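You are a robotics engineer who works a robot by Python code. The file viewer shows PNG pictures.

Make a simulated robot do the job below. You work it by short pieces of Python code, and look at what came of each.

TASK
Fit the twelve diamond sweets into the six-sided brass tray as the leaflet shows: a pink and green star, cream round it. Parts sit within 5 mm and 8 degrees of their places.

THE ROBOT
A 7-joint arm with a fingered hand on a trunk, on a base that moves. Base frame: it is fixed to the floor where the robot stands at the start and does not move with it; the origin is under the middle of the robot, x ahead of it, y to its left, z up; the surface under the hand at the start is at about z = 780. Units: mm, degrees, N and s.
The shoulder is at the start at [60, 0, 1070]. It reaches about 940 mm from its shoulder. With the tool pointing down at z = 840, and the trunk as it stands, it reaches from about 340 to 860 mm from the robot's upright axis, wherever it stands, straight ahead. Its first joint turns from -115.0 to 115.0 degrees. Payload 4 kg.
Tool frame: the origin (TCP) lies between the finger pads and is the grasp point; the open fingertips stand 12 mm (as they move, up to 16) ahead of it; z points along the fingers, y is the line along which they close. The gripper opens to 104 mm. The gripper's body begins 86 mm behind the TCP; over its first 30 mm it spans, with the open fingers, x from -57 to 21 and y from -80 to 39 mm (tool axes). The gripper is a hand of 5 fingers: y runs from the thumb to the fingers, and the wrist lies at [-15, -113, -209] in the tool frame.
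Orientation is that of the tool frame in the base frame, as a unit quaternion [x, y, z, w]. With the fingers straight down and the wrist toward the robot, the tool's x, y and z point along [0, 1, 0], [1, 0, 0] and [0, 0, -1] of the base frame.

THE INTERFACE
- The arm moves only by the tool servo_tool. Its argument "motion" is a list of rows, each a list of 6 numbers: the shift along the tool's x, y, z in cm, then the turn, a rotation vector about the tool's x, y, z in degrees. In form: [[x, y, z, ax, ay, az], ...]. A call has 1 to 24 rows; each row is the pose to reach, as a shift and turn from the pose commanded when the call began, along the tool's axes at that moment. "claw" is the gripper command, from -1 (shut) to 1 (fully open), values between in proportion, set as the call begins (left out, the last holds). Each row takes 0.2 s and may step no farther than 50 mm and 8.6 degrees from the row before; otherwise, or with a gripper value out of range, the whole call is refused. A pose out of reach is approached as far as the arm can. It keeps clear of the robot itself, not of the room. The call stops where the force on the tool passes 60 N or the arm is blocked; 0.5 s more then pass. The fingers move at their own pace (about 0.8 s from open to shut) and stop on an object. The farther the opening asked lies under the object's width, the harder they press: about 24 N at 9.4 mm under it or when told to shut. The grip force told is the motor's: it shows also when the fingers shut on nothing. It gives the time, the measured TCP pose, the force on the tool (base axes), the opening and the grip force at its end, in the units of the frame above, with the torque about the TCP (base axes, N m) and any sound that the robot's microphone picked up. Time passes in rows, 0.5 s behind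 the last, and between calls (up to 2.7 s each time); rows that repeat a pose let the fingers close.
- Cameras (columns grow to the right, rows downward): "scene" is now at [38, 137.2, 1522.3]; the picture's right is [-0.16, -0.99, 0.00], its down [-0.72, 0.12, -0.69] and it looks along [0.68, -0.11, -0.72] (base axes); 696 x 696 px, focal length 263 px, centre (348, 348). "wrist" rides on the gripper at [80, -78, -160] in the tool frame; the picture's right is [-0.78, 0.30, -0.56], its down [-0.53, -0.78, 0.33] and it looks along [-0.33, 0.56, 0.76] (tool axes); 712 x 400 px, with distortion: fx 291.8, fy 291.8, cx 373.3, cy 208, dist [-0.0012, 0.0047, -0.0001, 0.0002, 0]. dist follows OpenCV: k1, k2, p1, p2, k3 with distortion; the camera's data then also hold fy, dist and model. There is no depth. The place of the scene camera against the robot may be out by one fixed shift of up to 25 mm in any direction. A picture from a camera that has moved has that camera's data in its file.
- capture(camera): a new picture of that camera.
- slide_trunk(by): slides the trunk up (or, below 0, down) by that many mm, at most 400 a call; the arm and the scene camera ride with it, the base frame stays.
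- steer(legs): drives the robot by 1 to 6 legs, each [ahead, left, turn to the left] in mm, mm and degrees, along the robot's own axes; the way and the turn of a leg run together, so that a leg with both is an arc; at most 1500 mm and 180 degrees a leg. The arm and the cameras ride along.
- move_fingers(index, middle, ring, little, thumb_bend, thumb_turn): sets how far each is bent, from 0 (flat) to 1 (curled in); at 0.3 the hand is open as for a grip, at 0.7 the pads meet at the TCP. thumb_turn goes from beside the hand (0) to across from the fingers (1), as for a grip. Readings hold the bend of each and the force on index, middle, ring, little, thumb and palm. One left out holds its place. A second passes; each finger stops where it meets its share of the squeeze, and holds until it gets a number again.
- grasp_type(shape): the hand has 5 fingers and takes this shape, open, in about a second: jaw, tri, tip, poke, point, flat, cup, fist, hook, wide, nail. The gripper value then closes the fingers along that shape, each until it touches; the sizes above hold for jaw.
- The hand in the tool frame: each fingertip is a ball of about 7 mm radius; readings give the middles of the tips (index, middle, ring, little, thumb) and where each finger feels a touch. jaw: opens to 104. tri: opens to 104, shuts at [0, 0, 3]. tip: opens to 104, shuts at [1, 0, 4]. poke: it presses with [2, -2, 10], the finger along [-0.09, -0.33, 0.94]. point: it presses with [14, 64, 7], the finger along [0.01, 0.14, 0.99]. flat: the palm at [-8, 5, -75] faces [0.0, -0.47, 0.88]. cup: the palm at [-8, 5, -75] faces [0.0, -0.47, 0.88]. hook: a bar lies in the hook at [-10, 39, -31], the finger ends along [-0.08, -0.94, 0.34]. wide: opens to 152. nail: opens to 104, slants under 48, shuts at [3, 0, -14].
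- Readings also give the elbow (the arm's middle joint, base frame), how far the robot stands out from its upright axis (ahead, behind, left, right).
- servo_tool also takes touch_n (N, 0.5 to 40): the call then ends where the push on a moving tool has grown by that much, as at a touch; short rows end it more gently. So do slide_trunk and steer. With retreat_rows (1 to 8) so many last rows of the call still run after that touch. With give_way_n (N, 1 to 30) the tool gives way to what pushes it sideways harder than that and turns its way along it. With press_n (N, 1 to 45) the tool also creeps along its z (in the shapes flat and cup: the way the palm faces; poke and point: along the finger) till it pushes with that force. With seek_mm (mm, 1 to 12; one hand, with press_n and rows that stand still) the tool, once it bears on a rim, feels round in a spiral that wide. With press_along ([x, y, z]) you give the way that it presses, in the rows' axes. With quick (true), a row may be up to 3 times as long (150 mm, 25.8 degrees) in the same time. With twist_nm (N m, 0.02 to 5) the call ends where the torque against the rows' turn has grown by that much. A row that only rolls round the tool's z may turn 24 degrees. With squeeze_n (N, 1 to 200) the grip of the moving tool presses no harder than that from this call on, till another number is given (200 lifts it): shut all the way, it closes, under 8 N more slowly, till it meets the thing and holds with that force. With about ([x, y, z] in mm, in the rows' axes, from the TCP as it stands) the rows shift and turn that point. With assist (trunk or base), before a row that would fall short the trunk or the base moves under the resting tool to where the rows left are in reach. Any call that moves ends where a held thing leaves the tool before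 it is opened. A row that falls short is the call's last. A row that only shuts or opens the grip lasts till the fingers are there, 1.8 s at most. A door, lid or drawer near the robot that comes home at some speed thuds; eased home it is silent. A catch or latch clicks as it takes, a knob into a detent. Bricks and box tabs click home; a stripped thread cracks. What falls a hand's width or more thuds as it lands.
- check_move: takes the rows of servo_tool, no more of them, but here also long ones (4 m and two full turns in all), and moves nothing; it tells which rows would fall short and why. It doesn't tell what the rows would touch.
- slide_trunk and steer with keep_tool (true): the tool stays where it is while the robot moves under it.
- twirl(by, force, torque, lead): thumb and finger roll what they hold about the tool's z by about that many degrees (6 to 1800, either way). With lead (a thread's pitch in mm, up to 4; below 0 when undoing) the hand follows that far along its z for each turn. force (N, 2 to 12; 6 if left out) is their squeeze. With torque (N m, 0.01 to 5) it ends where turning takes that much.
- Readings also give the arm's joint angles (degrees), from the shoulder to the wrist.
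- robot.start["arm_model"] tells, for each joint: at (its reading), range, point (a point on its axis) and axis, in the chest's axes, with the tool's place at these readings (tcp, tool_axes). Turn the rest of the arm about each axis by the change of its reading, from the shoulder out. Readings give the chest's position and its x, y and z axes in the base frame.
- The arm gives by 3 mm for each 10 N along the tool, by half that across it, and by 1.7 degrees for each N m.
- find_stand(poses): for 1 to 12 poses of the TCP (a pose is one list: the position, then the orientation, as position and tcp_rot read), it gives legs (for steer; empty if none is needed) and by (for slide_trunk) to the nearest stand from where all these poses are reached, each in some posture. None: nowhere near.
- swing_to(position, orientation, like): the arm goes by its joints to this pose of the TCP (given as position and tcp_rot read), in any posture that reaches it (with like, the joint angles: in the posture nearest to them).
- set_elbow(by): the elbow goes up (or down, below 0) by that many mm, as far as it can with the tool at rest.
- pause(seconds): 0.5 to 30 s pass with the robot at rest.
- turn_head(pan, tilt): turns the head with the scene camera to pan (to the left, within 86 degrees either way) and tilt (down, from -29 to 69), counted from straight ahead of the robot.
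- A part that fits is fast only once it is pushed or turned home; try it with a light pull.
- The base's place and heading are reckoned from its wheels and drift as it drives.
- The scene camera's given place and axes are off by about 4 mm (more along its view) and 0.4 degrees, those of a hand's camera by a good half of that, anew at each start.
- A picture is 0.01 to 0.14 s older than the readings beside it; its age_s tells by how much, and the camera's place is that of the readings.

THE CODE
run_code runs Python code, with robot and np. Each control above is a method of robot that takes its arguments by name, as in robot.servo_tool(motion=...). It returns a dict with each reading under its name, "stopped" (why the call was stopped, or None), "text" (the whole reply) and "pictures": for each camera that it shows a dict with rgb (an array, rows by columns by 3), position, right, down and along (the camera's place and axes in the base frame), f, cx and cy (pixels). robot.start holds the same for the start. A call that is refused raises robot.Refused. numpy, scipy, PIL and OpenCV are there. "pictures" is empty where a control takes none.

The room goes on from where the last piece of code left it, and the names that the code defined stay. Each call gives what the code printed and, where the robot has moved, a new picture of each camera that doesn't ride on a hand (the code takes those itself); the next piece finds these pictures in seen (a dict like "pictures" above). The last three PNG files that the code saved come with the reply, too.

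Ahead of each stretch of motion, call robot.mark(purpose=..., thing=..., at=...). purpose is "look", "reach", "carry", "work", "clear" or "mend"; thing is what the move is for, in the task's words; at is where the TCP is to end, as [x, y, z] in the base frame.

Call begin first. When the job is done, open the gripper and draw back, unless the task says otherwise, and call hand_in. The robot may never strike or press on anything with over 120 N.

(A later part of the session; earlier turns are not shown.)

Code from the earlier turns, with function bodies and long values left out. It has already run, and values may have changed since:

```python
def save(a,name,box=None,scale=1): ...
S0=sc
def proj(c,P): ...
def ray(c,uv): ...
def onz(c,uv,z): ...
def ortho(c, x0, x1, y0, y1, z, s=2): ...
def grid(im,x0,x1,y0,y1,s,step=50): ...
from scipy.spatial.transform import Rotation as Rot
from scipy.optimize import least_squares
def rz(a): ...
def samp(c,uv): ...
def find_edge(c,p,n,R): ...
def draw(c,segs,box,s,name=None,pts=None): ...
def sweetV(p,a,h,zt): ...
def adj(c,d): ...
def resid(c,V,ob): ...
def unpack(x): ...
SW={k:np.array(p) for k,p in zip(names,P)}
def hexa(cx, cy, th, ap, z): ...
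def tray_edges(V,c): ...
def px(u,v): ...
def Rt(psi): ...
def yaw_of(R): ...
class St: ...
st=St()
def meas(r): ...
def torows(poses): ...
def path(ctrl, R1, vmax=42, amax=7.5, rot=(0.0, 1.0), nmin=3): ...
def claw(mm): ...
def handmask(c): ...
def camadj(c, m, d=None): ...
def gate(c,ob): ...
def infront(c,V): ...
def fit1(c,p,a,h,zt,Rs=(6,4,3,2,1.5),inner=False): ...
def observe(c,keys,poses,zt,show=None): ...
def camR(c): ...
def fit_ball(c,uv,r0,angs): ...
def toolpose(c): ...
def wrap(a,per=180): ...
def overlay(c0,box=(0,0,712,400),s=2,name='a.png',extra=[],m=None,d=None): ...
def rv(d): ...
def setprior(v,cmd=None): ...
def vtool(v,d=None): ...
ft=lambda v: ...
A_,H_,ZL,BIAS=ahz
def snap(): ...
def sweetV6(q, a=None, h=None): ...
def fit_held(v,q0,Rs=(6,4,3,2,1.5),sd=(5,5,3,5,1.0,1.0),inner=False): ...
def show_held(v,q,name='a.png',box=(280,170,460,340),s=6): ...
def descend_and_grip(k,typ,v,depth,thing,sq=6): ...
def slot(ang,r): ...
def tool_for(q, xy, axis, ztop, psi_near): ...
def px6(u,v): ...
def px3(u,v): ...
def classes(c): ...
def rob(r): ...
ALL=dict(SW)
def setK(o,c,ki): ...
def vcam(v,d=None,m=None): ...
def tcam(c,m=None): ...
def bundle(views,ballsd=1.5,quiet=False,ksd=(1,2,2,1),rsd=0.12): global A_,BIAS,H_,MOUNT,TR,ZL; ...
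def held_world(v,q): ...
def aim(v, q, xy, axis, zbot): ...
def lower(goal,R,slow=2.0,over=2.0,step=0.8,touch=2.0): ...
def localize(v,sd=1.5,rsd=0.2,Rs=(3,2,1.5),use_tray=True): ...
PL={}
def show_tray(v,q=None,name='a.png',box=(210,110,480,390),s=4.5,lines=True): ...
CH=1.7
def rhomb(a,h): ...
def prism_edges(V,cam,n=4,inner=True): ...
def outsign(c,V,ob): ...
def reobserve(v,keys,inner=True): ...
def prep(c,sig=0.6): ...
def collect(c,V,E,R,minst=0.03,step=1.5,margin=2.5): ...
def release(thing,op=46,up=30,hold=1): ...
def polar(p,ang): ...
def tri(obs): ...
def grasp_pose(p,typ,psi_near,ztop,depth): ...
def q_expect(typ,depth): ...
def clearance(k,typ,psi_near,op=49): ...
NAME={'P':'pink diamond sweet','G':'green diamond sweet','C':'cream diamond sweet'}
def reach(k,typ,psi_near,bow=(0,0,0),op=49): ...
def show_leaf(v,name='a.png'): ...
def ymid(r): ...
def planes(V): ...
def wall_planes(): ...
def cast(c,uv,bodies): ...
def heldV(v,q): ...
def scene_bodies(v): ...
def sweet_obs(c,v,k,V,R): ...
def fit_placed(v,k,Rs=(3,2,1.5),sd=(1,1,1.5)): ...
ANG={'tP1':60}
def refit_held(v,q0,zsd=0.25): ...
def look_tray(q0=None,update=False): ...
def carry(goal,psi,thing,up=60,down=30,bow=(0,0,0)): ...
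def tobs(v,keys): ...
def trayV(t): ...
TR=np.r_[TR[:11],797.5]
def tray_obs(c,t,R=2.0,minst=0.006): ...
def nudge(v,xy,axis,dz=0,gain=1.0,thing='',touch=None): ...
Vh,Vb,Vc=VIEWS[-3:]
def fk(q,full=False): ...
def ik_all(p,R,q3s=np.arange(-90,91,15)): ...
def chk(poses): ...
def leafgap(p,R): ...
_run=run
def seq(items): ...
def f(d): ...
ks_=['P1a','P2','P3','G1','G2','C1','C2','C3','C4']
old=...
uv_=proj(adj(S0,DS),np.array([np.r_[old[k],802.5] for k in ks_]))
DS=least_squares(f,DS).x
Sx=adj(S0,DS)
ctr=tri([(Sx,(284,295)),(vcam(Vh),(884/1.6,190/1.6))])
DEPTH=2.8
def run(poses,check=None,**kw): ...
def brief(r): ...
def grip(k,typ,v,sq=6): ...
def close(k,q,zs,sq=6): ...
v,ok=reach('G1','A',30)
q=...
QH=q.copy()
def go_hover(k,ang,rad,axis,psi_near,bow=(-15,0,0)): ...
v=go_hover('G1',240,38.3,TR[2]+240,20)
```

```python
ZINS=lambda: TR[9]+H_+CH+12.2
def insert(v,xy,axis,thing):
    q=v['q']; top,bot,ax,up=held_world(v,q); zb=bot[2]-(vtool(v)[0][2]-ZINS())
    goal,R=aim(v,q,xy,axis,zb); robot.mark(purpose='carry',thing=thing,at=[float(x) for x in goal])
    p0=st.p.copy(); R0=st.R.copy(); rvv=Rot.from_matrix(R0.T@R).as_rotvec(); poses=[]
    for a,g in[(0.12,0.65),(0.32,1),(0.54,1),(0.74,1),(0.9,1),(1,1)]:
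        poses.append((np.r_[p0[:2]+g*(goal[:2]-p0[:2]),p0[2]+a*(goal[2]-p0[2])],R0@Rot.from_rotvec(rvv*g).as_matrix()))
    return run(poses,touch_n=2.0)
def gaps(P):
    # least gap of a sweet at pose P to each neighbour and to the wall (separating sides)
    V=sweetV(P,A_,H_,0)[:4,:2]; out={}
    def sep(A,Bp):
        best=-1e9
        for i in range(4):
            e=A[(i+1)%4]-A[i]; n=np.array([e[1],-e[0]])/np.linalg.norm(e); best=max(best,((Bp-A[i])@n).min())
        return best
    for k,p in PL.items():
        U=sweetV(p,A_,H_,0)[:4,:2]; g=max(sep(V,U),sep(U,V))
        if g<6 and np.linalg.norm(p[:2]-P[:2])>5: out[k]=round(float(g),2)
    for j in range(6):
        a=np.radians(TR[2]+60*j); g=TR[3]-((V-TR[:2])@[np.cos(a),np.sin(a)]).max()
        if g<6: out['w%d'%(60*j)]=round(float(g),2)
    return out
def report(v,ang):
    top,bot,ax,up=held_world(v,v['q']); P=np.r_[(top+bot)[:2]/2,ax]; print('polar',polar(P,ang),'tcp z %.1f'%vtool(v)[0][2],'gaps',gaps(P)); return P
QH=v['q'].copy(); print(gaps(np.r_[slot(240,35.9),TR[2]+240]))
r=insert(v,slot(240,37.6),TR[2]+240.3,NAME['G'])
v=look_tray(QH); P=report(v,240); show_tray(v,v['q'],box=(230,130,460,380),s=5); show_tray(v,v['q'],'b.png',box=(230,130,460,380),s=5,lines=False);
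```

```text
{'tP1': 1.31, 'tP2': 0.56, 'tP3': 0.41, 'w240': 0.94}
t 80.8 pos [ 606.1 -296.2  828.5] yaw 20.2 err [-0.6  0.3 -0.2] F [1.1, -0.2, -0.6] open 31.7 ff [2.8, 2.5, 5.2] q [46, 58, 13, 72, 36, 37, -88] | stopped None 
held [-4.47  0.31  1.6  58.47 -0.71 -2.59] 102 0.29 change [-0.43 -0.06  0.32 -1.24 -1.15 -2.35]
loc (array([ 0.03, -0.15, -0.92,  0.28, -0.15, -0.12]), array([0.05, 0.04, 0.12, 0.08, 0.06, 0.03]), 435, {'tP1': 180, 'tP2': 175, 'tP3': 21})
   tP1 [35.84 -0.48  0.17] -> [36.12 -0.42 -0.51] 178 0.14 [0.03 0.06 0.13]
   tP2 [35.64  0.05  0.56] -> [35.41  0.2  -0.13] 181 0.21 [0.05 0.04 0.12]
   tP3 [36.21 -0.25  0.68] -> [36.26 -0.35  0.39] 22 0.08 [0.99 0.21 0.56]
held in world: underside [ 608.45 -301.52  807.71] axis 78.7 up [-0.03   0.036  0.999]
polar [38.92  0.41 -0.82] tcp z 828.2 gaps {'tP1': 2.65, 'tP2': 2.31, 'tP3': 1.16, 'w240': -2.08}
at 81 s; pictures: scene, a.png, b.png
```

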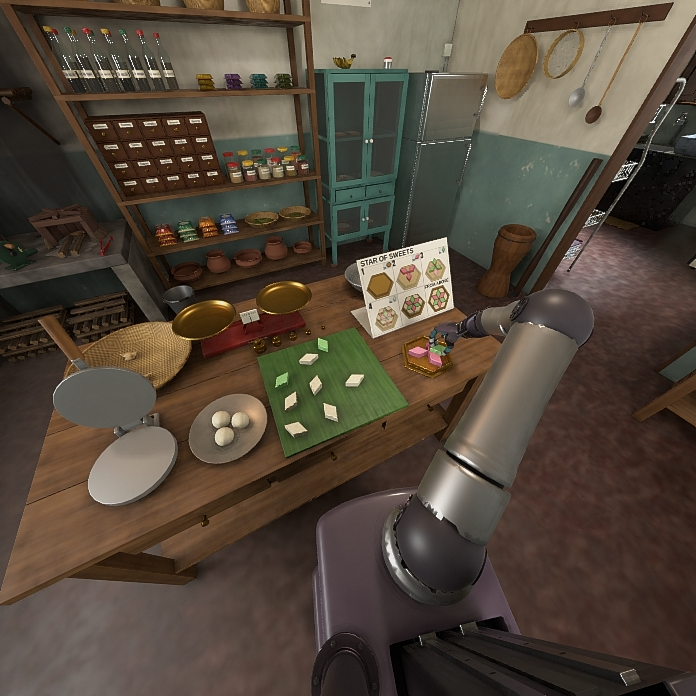

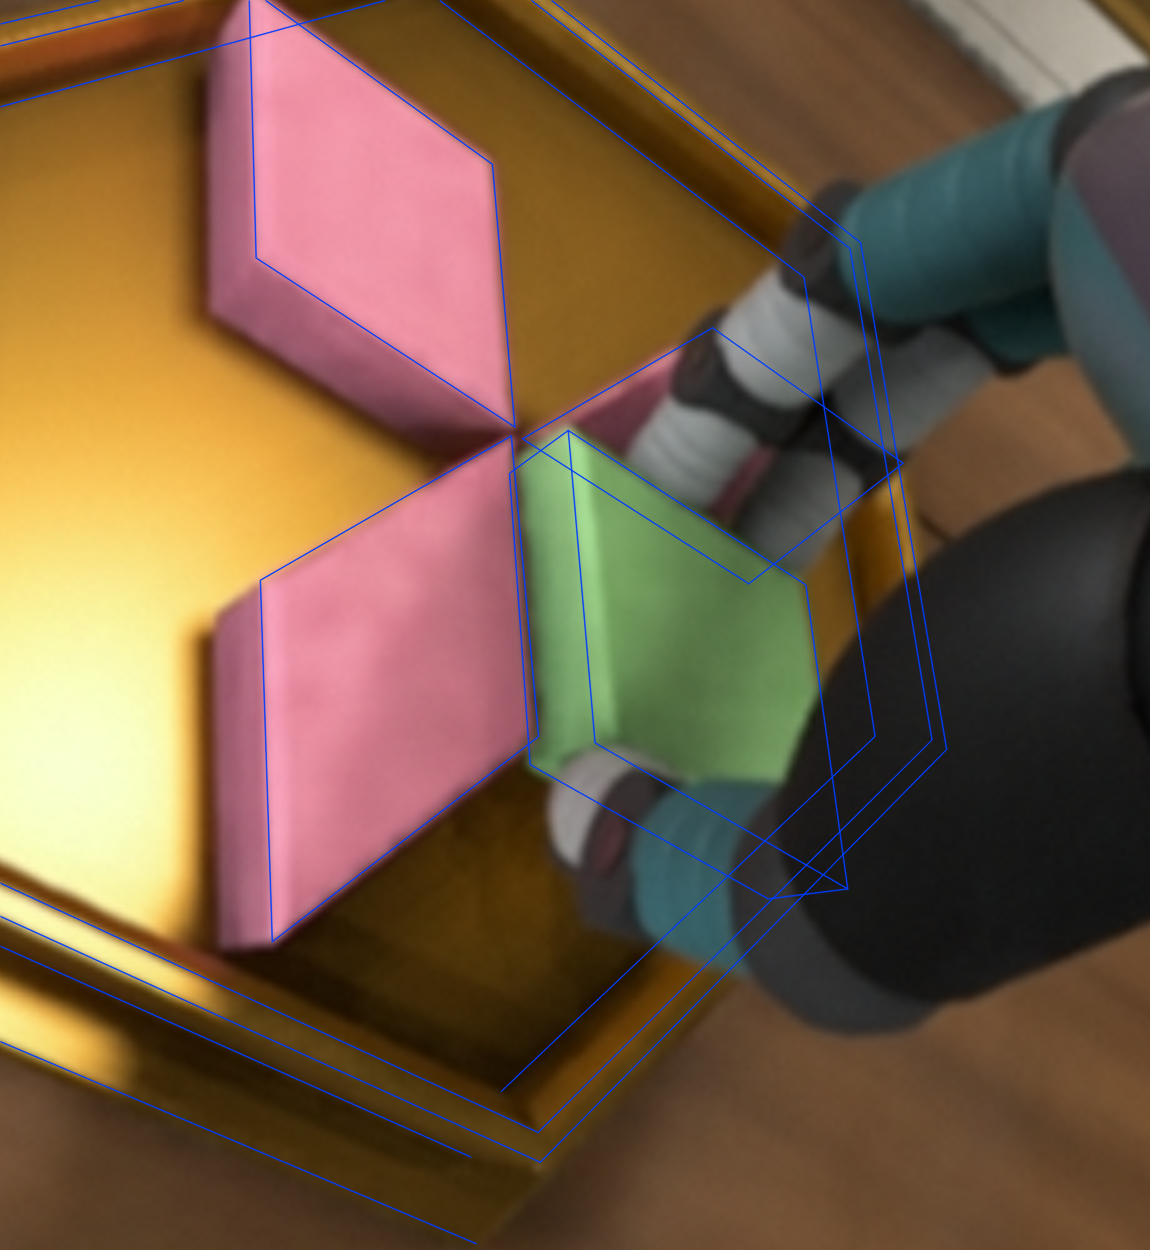

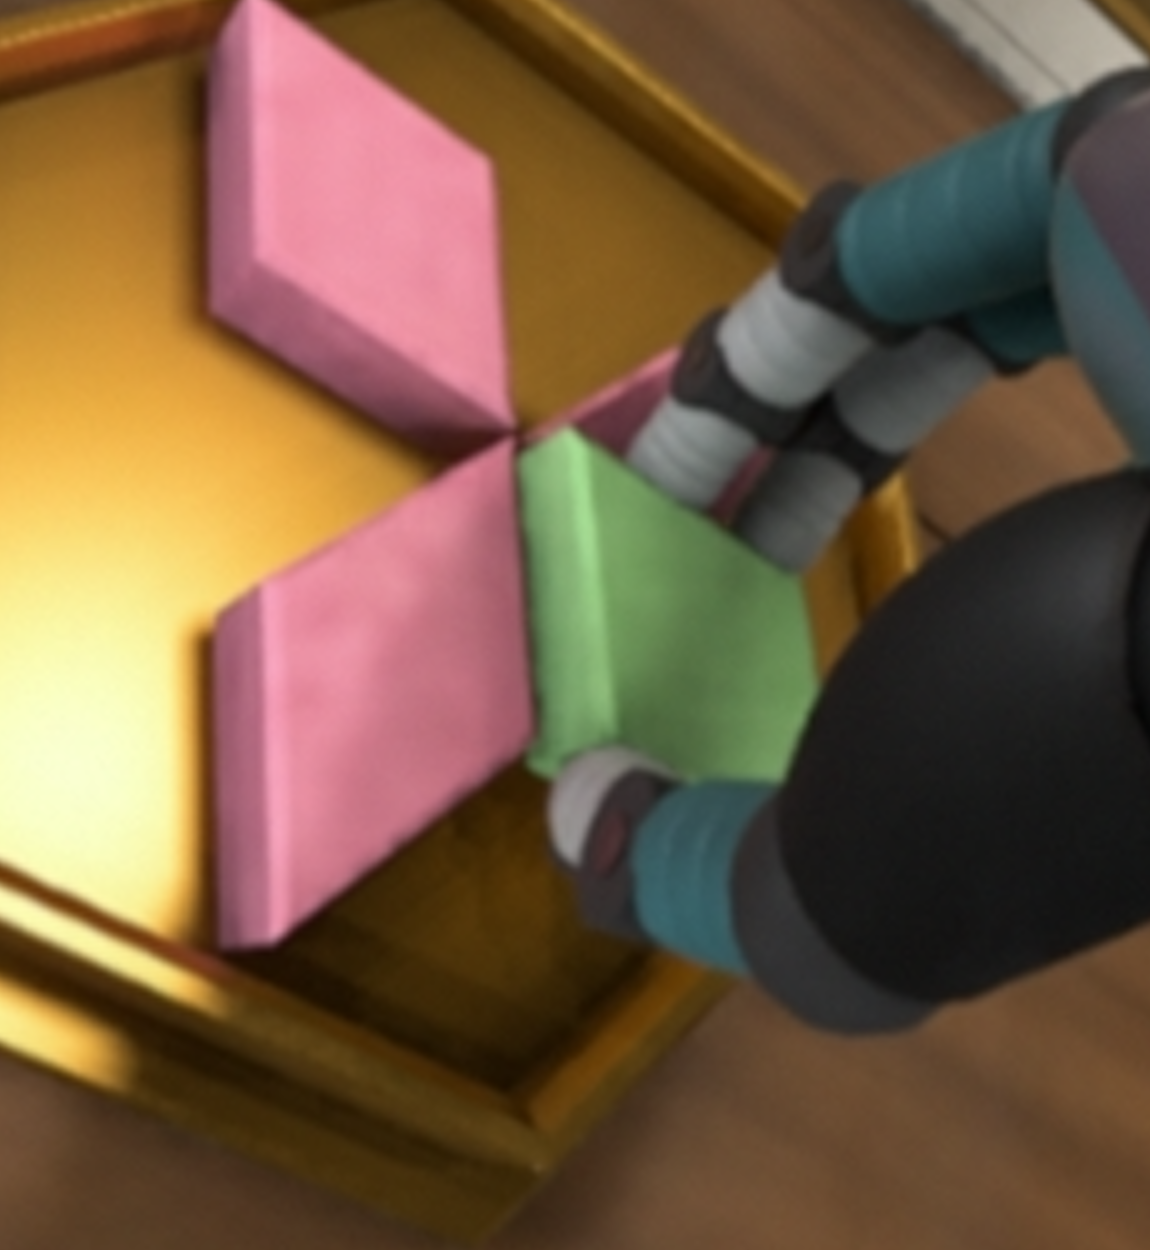

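```python
def vis_filter(c,ob,V,Bd,me):
    if len(ob)==0: return ob
    i=ob[:,0].astype(int); j=ob[:,1].astype(int); p=proj(c,V[i]+ob[:,2:3]*(V[j]-V[i])); n=ob[:,5:7]; t=np.stack([-n[:,1],n[:,0]],1)
    off=np.array([-3.5,-1.0,1.0,2.5,4.5]); uv=p[:,None]+off[None,:,None]*n[:,None]
    idx,face,_=cast(c,np.concatenate([uv,uv+2*t[:,None],uv-2*t[:,None]],1),Bd); idx=idx.reshape(len(p),3,5); face=face.reshape(len(p),3,5)
    ok=(idx[:,:,:2]==me).all((1,2))&(idx[:,:,2:]==idx[:,:1,2:3]).all((1,2))
    other=(idx[:,0,2]>=0)&(idx[:,0,2]!=me)
    ok&=~other|(face[:,0,2:]==face[:,0,2:3]).all(1)
    ok&=np.where(ob[:,7]==0,idx[:,0,2]==me,idx[:,0,2]!=me)
    return ob[ok]
def refit_held(v,q0,sd=(0.6,0.6,0.15,1.0,0.35,0.35)):
    c=vcam(v); q=q0.copy(); old=v.get('q')
    for R in(2.5,1.8,1.5):
        v['q']=q; ks,Bd=scene_bodies(v); V=heldV(v,q)
        ob=vis_filter(c,gate(c,collect(c,V,prism_edges(V,c,inner=True),R)),V,Bd,ks.index('held'))
        if len(ob)<10: return q0,0,9
        s=least_squares(lambda x:np.r_[rob((resid(c,heldV(v,x),ob)+BIAS*ob[:,7])/0.6),(x-q0)/np.array(sd)],q); q=s.x
    v['hob']=ob
    return q,len(ob),np.median(abs(resid(c,heldV(v,q),ob)+BIAS*ob[:,7]))
def look_tray(q0=None,update=False,v=None,verbose=False):
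    if v is None: v=snap()
    v['q']=None if q0 is None else q0.copy()
    loc=localize(v); print('loc',loc[0],loc[2],loc[3])
    if q0 is not None:
        q,n,e=refit_held(v,q0); v['q']=q; print('held',q.round(2),n,round(e,2),'change',(q-q0).round(2))
    for k in PL:
        p,n,e,sd=fit_placed(v,k); moved=np.linalg.norm(p[:2]-PL[k][:2])>0.45 or abs(wrap(p[2]-PL[k][2]))>0.9
        if verbose or update or moved: print('  ',k,polar(PL[k],ANG[k]),'->',polar(p,ANG[k]),n,round(e,2),None if sd is None else sd.round(2))
        if update and n>40: PL[k]=ALL[k]=p
    return v
v=look_tray(QH,v=v,verbose=True); P=report(v,240); show_tray(v,v['q'],box=(230,130,460,380),s=5);
```

```text
loc [ 0.03 -0.15 -0.92  0.28 -0.15 -0.11] 435 {'tP1': 180, 'tP2': 176, 'tP3': 21}
held [-4.11  0.09  1.25 59.29  0.2  -0.61] 61 0.18 change [-0.07 -0.28 -0.04 -0.42 -0.25 -0.36]
   tP1 [35.84 -0.48  0.17] -> [36.12 -0.42 -0.51] 178 0.14 [0.03 0.06 0.13]
   tP2 [35.64  0.05  0.56] -> [35.41  0.2  -0.16] 182 0.22 [0.05 0.04 0.12]
   tP3 [36.21 -0.25  0.68] -> [36.26 -0.34  0.43] 22 0.07 [0.99 0.21 0.54]
polar [38.52 -0.26  0.04] tcp z 828.2 gaps {'tP1': 2.87, 'tP2': 1.65, 'tP3': 1.98, 'w240': -1.68}
at 81 s; pictures: a.png
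```

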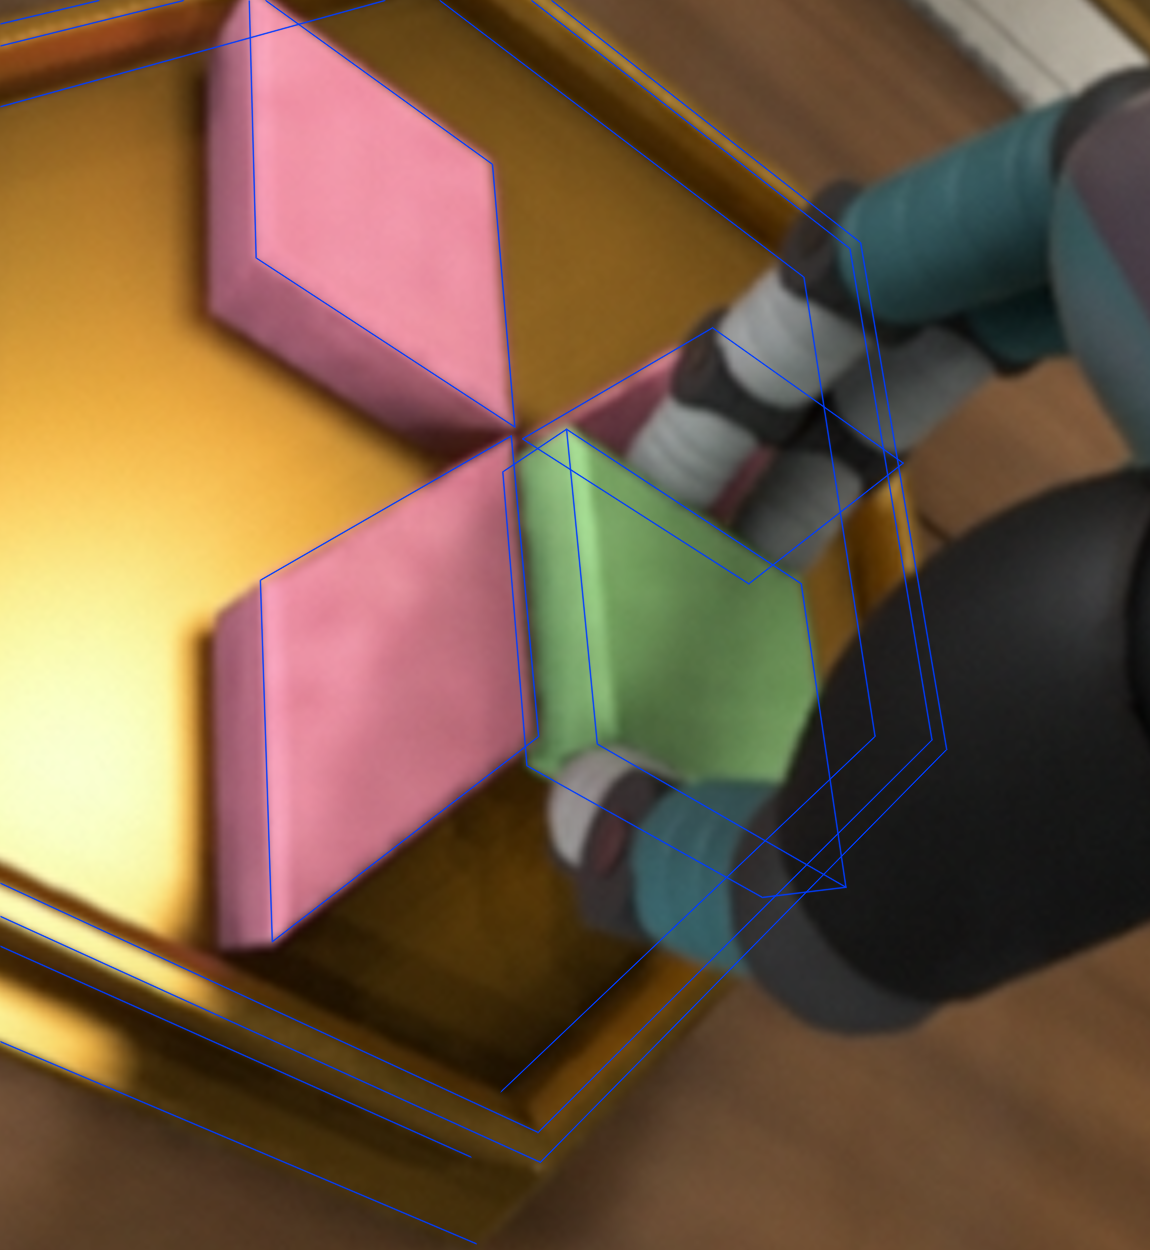

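```python
QH=(QH+v['q'])/2; v['q']=QH.copy()
def slide(v,xy,axis,thing,dz=0):
    top,bot,ax,up=held_world(v,v['q']); d=np.array(xy)-(top+bot)[:2]/2; da=wrap(axis-ax); g=st.p+np.r_[d,dz]
    robot.mark(purpose='carry',thing=thing,at=[float(x) for x in g])
    return run([(st.p+(g-st.p)*a,rz(da*a)@st.R) for a in(0.6,1.0)],touch_n=3)
r=slide(v,slot(240,35.9),TR[2]+240.3,NAME['G'])
v=look_tray(QH); P=report(v,240); show_tray(v,v['q'],box=(230,130,460,380),s=4);
```

```text
t 81.6 pos [ 606.9 -293.2  829.8] yaw 20.2 err [-0.4  0.9  1.1] F [-0.4, 0.1, -0.2] open 31.7 ff [2.7, 2.5, 5.2] q [46, 57, 14, 73, 36, 36, -88] | stopped None 
loc [-0.04 -0.66 -1.24  0.48 -0.07  0.12] 424 {'tP1': 180, 'tP2': 190, 'tP3': 21}
held [-4.01  0.13  1.22 59.18  0.1  -0.78] 53 0.18 change [ 0.06 -0.1  -0.04 -0.32 -0.23 -0.35]
polar [35.81 -0.21  0.15] tcp z 827.9 gaps {'tP1': 1.53, 'tP2': 0.36, 'tP3': 0.62, 'w240': 1.03}
at 82 s; pictures: scene, a.png
```

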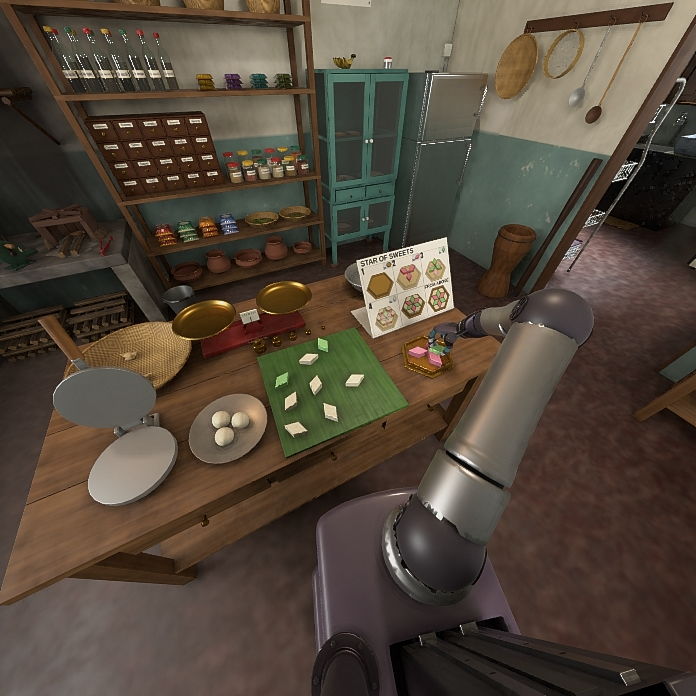

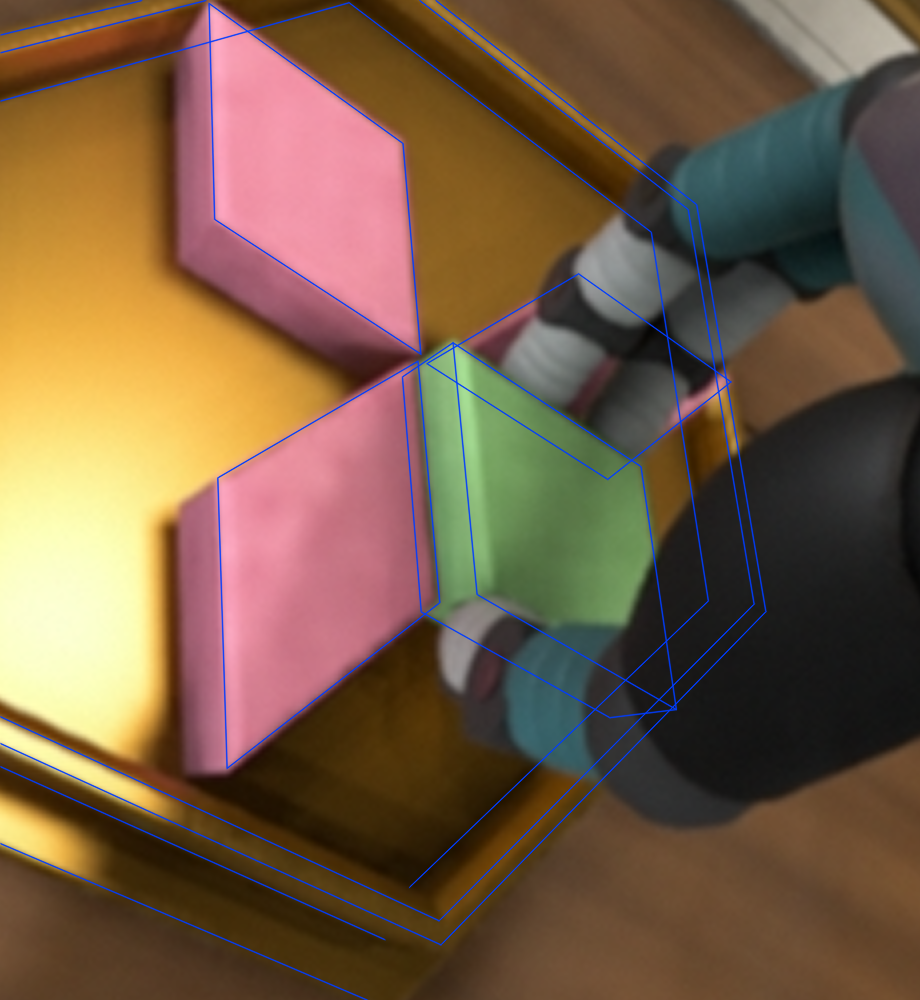

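```python
def letgo(k,ang,P,op=39):
    r=release(NAME[k[0]],op,up=22)
    t='t'+k; ANG[t]=ang; PL[t]=ALL[t]=np.array(P,float)
    v=look_tray(update=True); return v
v=letgo('G1',240,P); show_tray(v,box=(180,110,460,400),s=4); show_tray(v,None,'b.png',box=(180,110,460,400),s=4,lines=False);
```

```text
t 83.6 pos [ 606.7 -294.1  851.5] yaw 20.2 err [-0.6  0.   0.8] F [-0.1, -0.3, 0.0] open 37.8 ff [0.0, 0.0, 0.0] q [45, 55, 12, 73, 37, 38, -86] | stopped None 
loc [ 0.17 -0.54 -0.83  0.61  0.14  0.12] 407 {'tP1': 152, 'tP2': 137, 'tP3': 34, 'tG1': 37}
   tP1 [35.84 -0.48  0.17] -> [35.96 -0.45 -0.31] 152 0.13 [0.04 0.07 0.15]
   tP2 [35.64  0.05  0.56] -> [35.59 -0.11  0.95] 136 0.12 [0.05 0.04 0.13]
   tP3 [36.21 -0.25  0.68] -> [36.54 -0.03  1.69] 35 0.12 [0.44 0.1  0.35]
   tG1 [35.81 -0.21  0.15] -> [35.93  0.03  1.77] 37 0.11 [0.07 0.14 0.62]
at 84 s; pictures: scene, a.png, b.png
```

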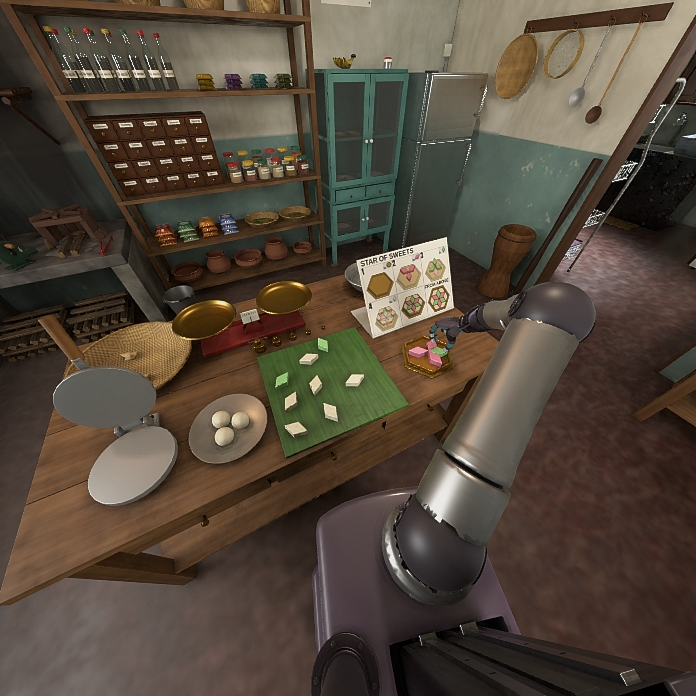

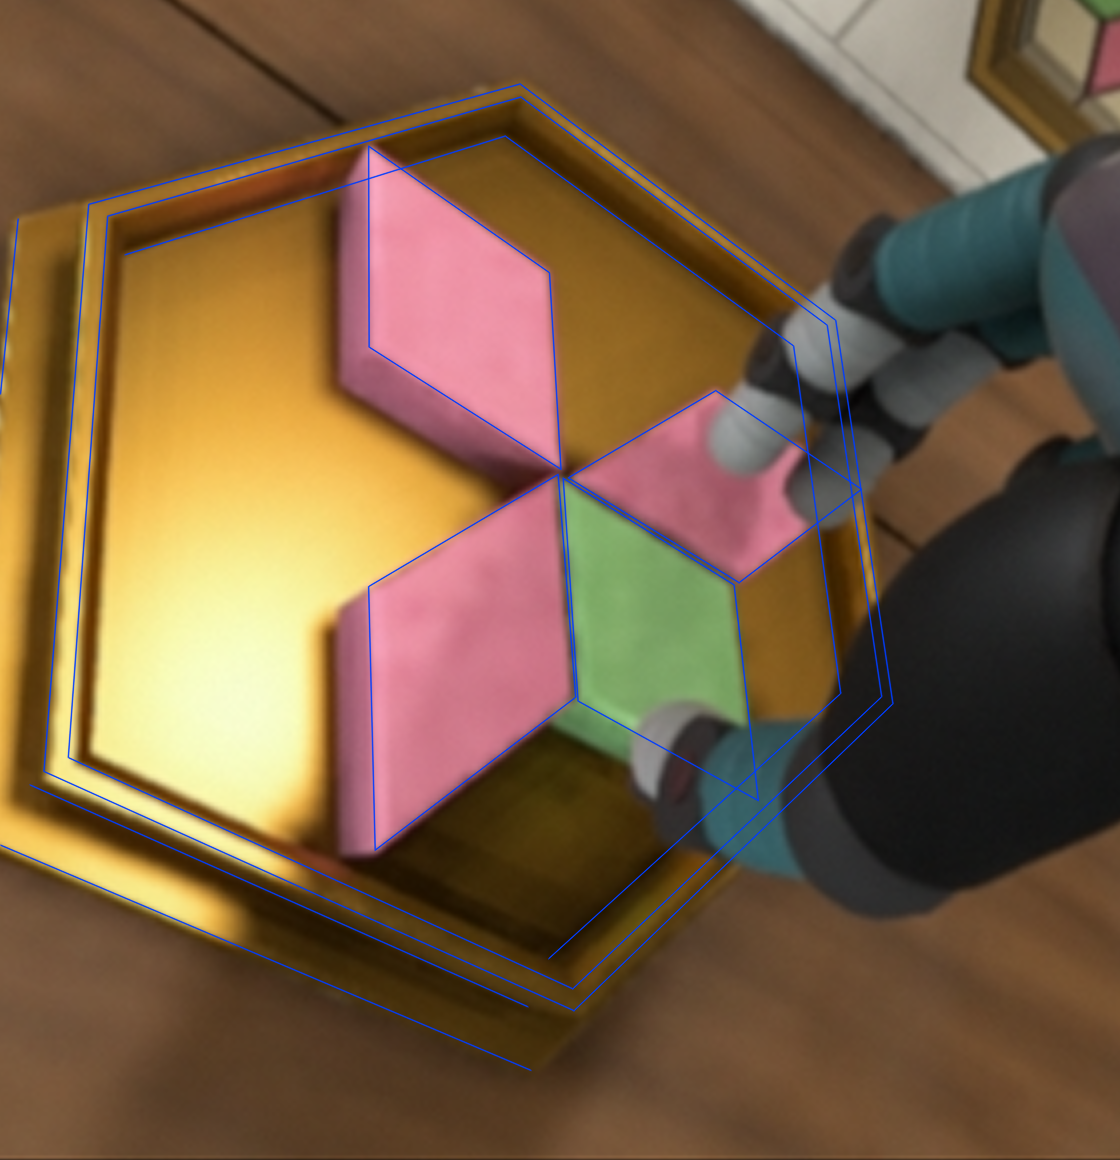

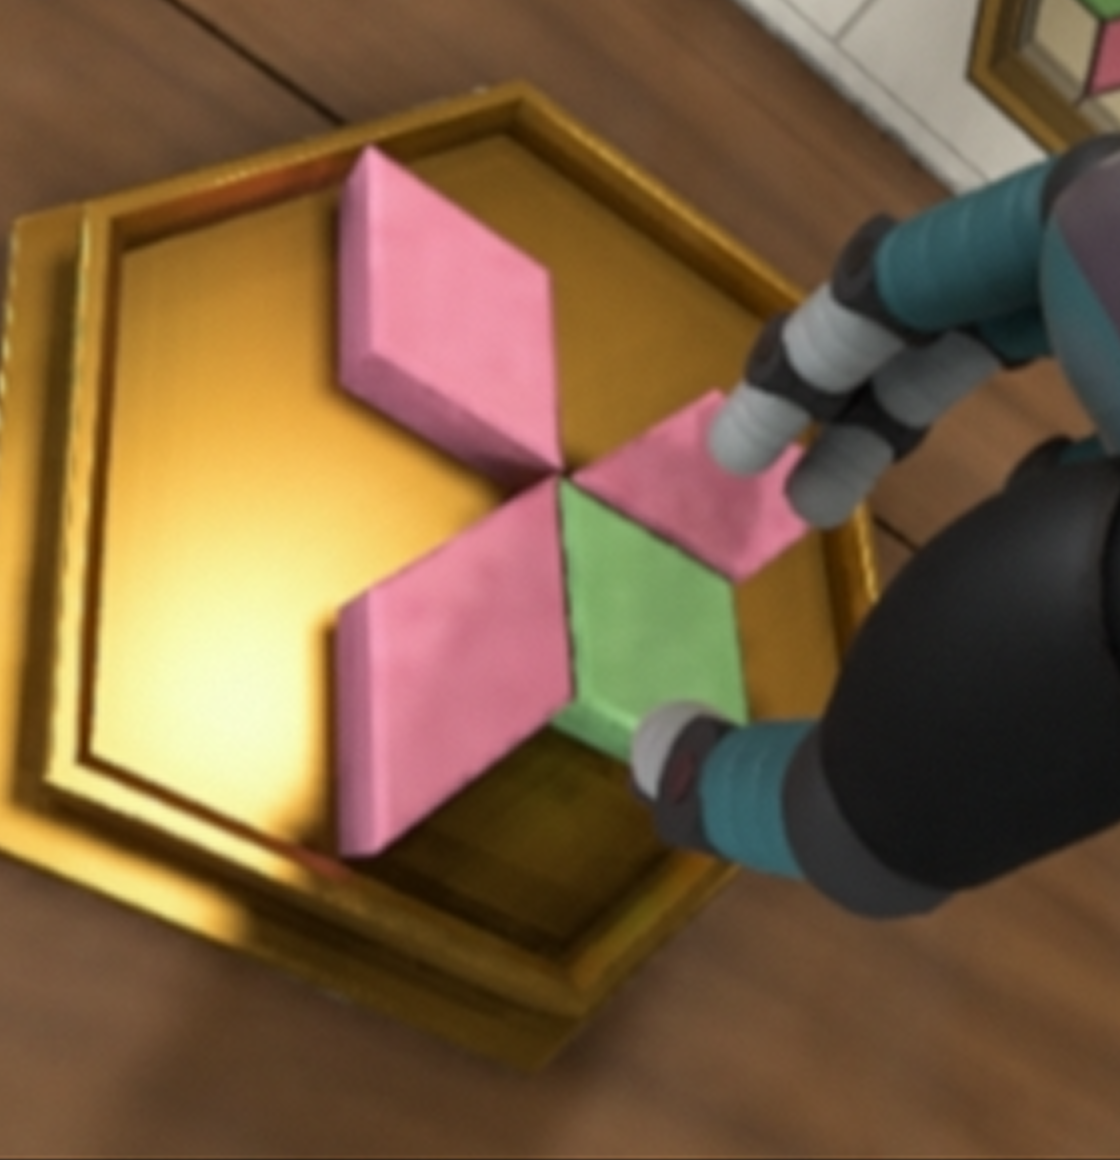

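```python
def reach_path(k,typ,psi_near,bow=(0,0,0)):
    gp,psi=grasp_pose(SW[k],typ,psi_near,ZL+H_,DEPTH); hv=gp+[0,0,30]; b=np.array(bow,float)
    return path([st.p+[0,0,25]+0.15*(hv-st.p)+b,hv+[0,0,45]+b*0.5,hv],Rt(psi),rot=(0.02,0.92),vmax=42),gp,psi
def precheck(k,typ,psi_near,ang,rad,ppsi,bow=(0,0,0)):
    poses,gp,psi=reach_path(k,typ,psi_near,bow); sl=np.r_[slot(ang,rad),828]
    if len(poses)>19: poses=poses[:-6:2]+poses[-6:]
    t=chk(poses+[(gp,Rt(psi)),(gp+[0,0,55],Rt(psi)),(sl+[0,0,50],Rt(ppsi)),(sl,Rt(ppsi))]); print(len(poses),t[:220]); return 'every row' in t
def reach(k,typ,psi_near,bow=(0,0,0),op=49):
    poses,gp,psi=reach_path(k,typ,psi_near,bow)
    robot.mark(purpose='reach',thing=NAME[k[0]],at=[float(x) for x in gp])
    r=run(poses,claw=claw(op))
    v=snap(); own=SW[k].copy(); p,n,e=fit1(vcam(v),own,A_,H_,ZL+H_,Rs=(6,4,3,2,1.5),inner=True)
    ok=n>70 and e<0.45 and np.linalg.norm(p[:2]-own[:2])<4 and abs(wrap(p[2]-own[2]))<3
    if not ok: SW.pop(k)
    print('loc',localize(v,Rs=(4,3,2,1.5),use_tray=False,sd=0.8)); SW[k]=own
    p,n,e=fit1(vcam(v),own,A_,H_,ZL+H_,Rs=(4,3,2,1.5),inner=True); print('target',(p-own).round(2),n,round(e,2),'ok',ok)
    if ok: SW[k]=p
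    return v,ok
q=None
if precheck('G3','B',20,120,36,19.5):
    v,ok=reach('G3','B',20); show_leaf(v)
    if ok: v,q=grip('G3','B',v)
```

```text
18 every row is in reach
t 88.3 pos [577.8 261.4 844.5] yaw 23.7 err [ 2.1 -0.4 -0.4] F [-0.8, -0.7, 0.8] open 46.2 ff [0.0, 0.1, 0.1] q [-32, 44, -8, 97, 47, 4, -42] | stopped None 
loc (array([-0.69, -0.4 ,  0.25,  0.09,  0.08,  0.19]), array([0.14, 0.12, 0.22, 0.11, 0.13, 0.04]), 0, {'C3': 36, 'C5': 78, 'G3': 123})
target [ 0.14 -0.36 -0.2 ] 122 0.24 ok True
t 89.9 pos [577.2 261.3 814.5] yaw 23.7 err [ 1.7 -0.6  0. ] F [0.1, -0.3, 0.3] open 46.2 ff [0.0, 0.1, 0.1] q [-27, 47, -2, 96, 46, -1, -44] | stopped None 
loc (array([ 0.54, -0.43,  0.6 ,  0.2 , -0.21,  0.07]), array([0.1 , 0.08, 0.17, 0.1 , 0.11, 0.04]), 0, {'C3': 21, 'C5': 61, 'G3': 132})
before closing [  4.1  -1.4   1.6 -59.7   0.3  -0.1] 129 0.13 zs 1.1803535114289616
t 91.1 pos [576.9 261.1 814.3] yaw 23.7 err [ 1.4 -0.8 -0.2] F [0.5, -0.1, -0.2] open 30.5 ff [2.5, 3.2, 5.6] q [-27, 47, -1, 96, 46, -1, -44] | stopped None 
held [  4.24   0.59   1.43 -60.47   0.78  -0.14] 106 0.14 finger mid 0.32 ['touch: [[7.8, 18.7, 3.4], [-9.4, 16.6, 4.5], -, -, [-0.4, -18.3, 3.3]]']
at 91 s; pictures: scene, a.png, b.png
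```

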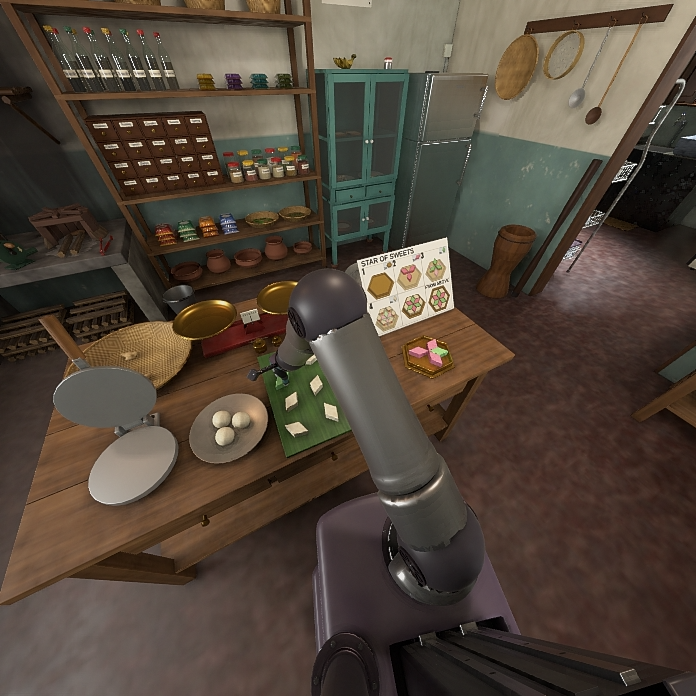

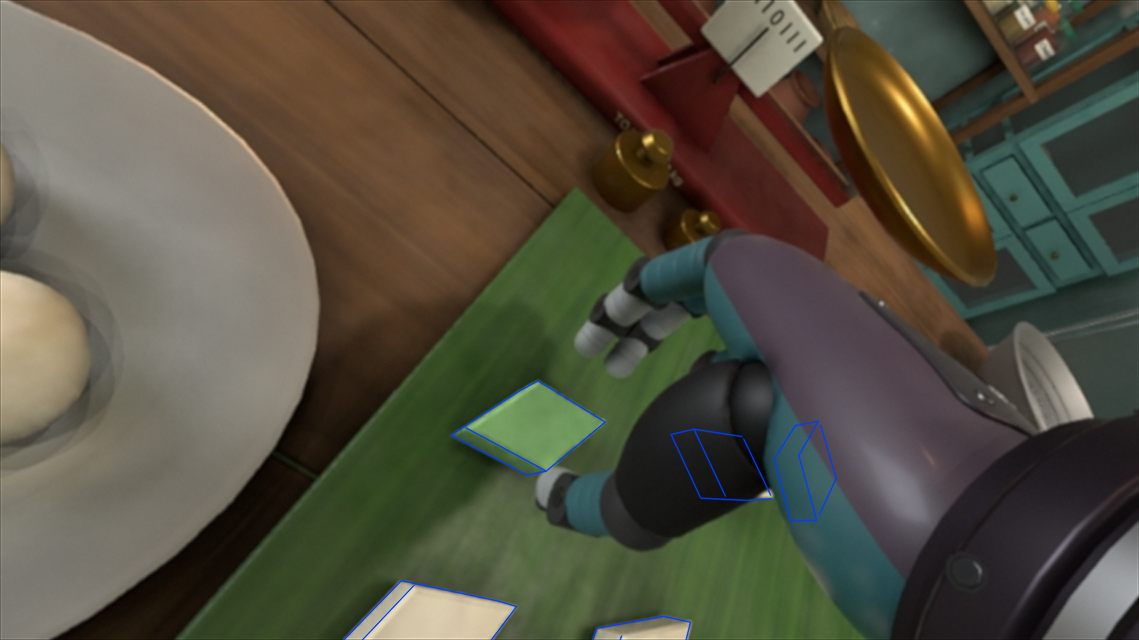

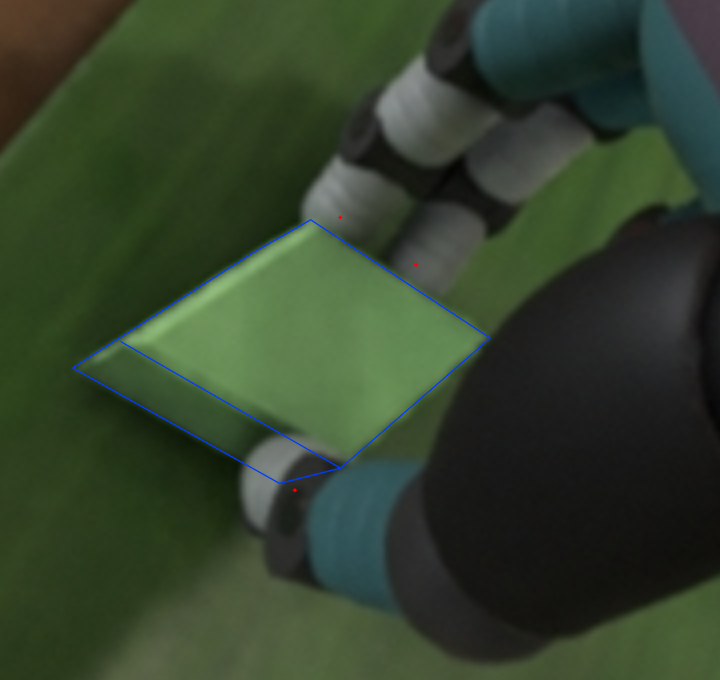

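```python
QH=q.copy(); SW.pop('G3')
def best_pose(ang,rad,axis,outward=0):
    # even gaps all round, staying near the nominal place
    P0=np.r_[slot(ang,rad),axis]; g0=gaps(P0); ks=[k for k in g0 if g0[k]<3 and (k[0]=='w' or np.linalg.norm(PL[k][:2]-P0[:2])<45)]
    from scipy.optimize import minimize
    def cost(x):
        g=gaps(P0+x); return sum(np.exp(-g.get(k,6)/0.6) for k in ks)+0.05*(x[0]**2+x[1]**2)+0.02*x[2]**2
    x=minimize(cost,np.zeros(3),method='Powell',options=dict(xtol=0.02,ftol=1e-4)).x; P=P0+x
    print('best',polar(P,ang),gaps(P)); a=np.radians(TR[2]+ang)
    return P,P[:2]+outward*np.array([np.cos(a),np.sin(a)])
def gaps(P):
    V=sweetV(P,A_,H_,0)[:4,:2]; out={}
    def sep(A,Bp):
        best=-1e9
        for i in range(4):
            e=A[(i+1)%4]-A[i]; n=np.array([e[1],-e[0]])/np.linalg.norm(e); best=max(best,((Bp-A[i])@n).min())
        return best
    for k,p in PL.items():
        U=sweetV(p,A_,H_,0)[:4,:2]; g=max(sep(V,U),sep(U,V))
        if g<6 and 5<np.linalg.norm(p[:2]-P[:2])<45: out[k]=round(float(g),3)
    for j in range(6):
        a=np.radians(TR[2]+60*j); g=TR[3]-((V-TR[:2])@[np.cos(a),np.sin(a)]).max()
        if g<6: out['w%d'%(60*j)]=round(float(g),3)
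    return out
def look_tray(q0=None,update=False,v=None,verbose=False,first=False):
    if v is None: v=snap()
    v['q']=None if q0 is None else q0.copy()
    loc=localize(v); print('loc',loc[0],loc[2],loc[3])
    if q0 is not None:
        q,n,e=refit_held(v,q0,sd=(1.5,1.5,0.2,2,0.6,0.6) if first else (0.4,0.4,0.1,0.6,0.2,0.2)); v['q']=q; print('held',q.round(2),n,round(e,2),'change',(q-q0).round(2))
    for k in PL:
        p,n,e,sd=fit_placed(v,k); moved=np.linalg.norm(p[:2]-PL[k][:2])>0.45 or abs(wrap(p[2]-PL[k][2]))>0.9
        if verbose or moved: print('  ',k,polar(PL[k],ANG[k]),'->',polar(p,ANG[k]),n,round(e,2),None if sd is None else sd.round(2))
        if update and n>40:
            w=np.clip(1/(1+(sd/np.array([0.1,0.1,0.2]))**2),0,0.7); PL[k]=ALL[k]=PL[k]+w*(p-PL[k])
    return v
def go_hover(k,ang,rad,axis,psi_near,bow=(-15,0,0)):
    goal,psi=tool_for(QH,slot(ang,rad),axis,843,psi_near)
    r=carry(goal,psi,NAME[k[0]],bow=bow)
    if r['finger forces'][4]<3: raise RuntimeError('grip lost')
    v=look_tray(QH,first=True,update=True,verbose=True); report(v,ang)
    return v
v=go_hover('G3',120,37.8,TR[2]+120,20); show_tray(v,v['q'],box=(180,110,460,400),s=4); show_held(v,v['q'],'b.png',s=4)
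PB,xy=best_pose(120,35.9,TR[2]+120,1.8)
```

```text
t 95.6 pos [ 585.9 -242.5  845.5] yaw 20.0 err [-1.1 -0.   1.1] F [0.2, 0.2, -0.4] open 30.8 ff [2.3, 3.3, 5.8] q [47, 51, 19, 85, 35, 30, -86] | stopped None 
loc [ 0.43 -0.79 -0.63  0.48  0.16  0.09] 343 {'C1': 32, 'tP1': 53, 'tP2': 82}
held [  3.19   0.78   1.39 -59.94   0.81  -0.3 ] 66 0.12 change [-1.05  0.19 -0.05  0.52  0.02 -0.16]
   tP1 [35.96 -0.45 -0.31] -> [36.05 -0.86  0.2 ] 57 0.1 [0.11 0.1  0.35]
   tP2 [35.59 -0.11  0.95] -> [35.39 -0.34  0.99] 81 0.1 [0.08 0.1  0.23]
   tP3 [36.21 -0.25  0.68] -> [36.21 -0.25  0.68] 0 9 None
   tG1 [35.81 -0.21  0.15] -> [35.81 -0.21  0.15] 0 9 None
polar [36.4   1.21  0.65] tcp z 844.9 gaps {'tP1': 2.293, 'tP2': -0.523, 'w120': 0.436}
best [36.1  -0.44  0.58] {'tP1': 0.752, 'tP2': 0.703, 'w120': 0.736}
at 96 s; pictures: scene, a.png, b.png
```

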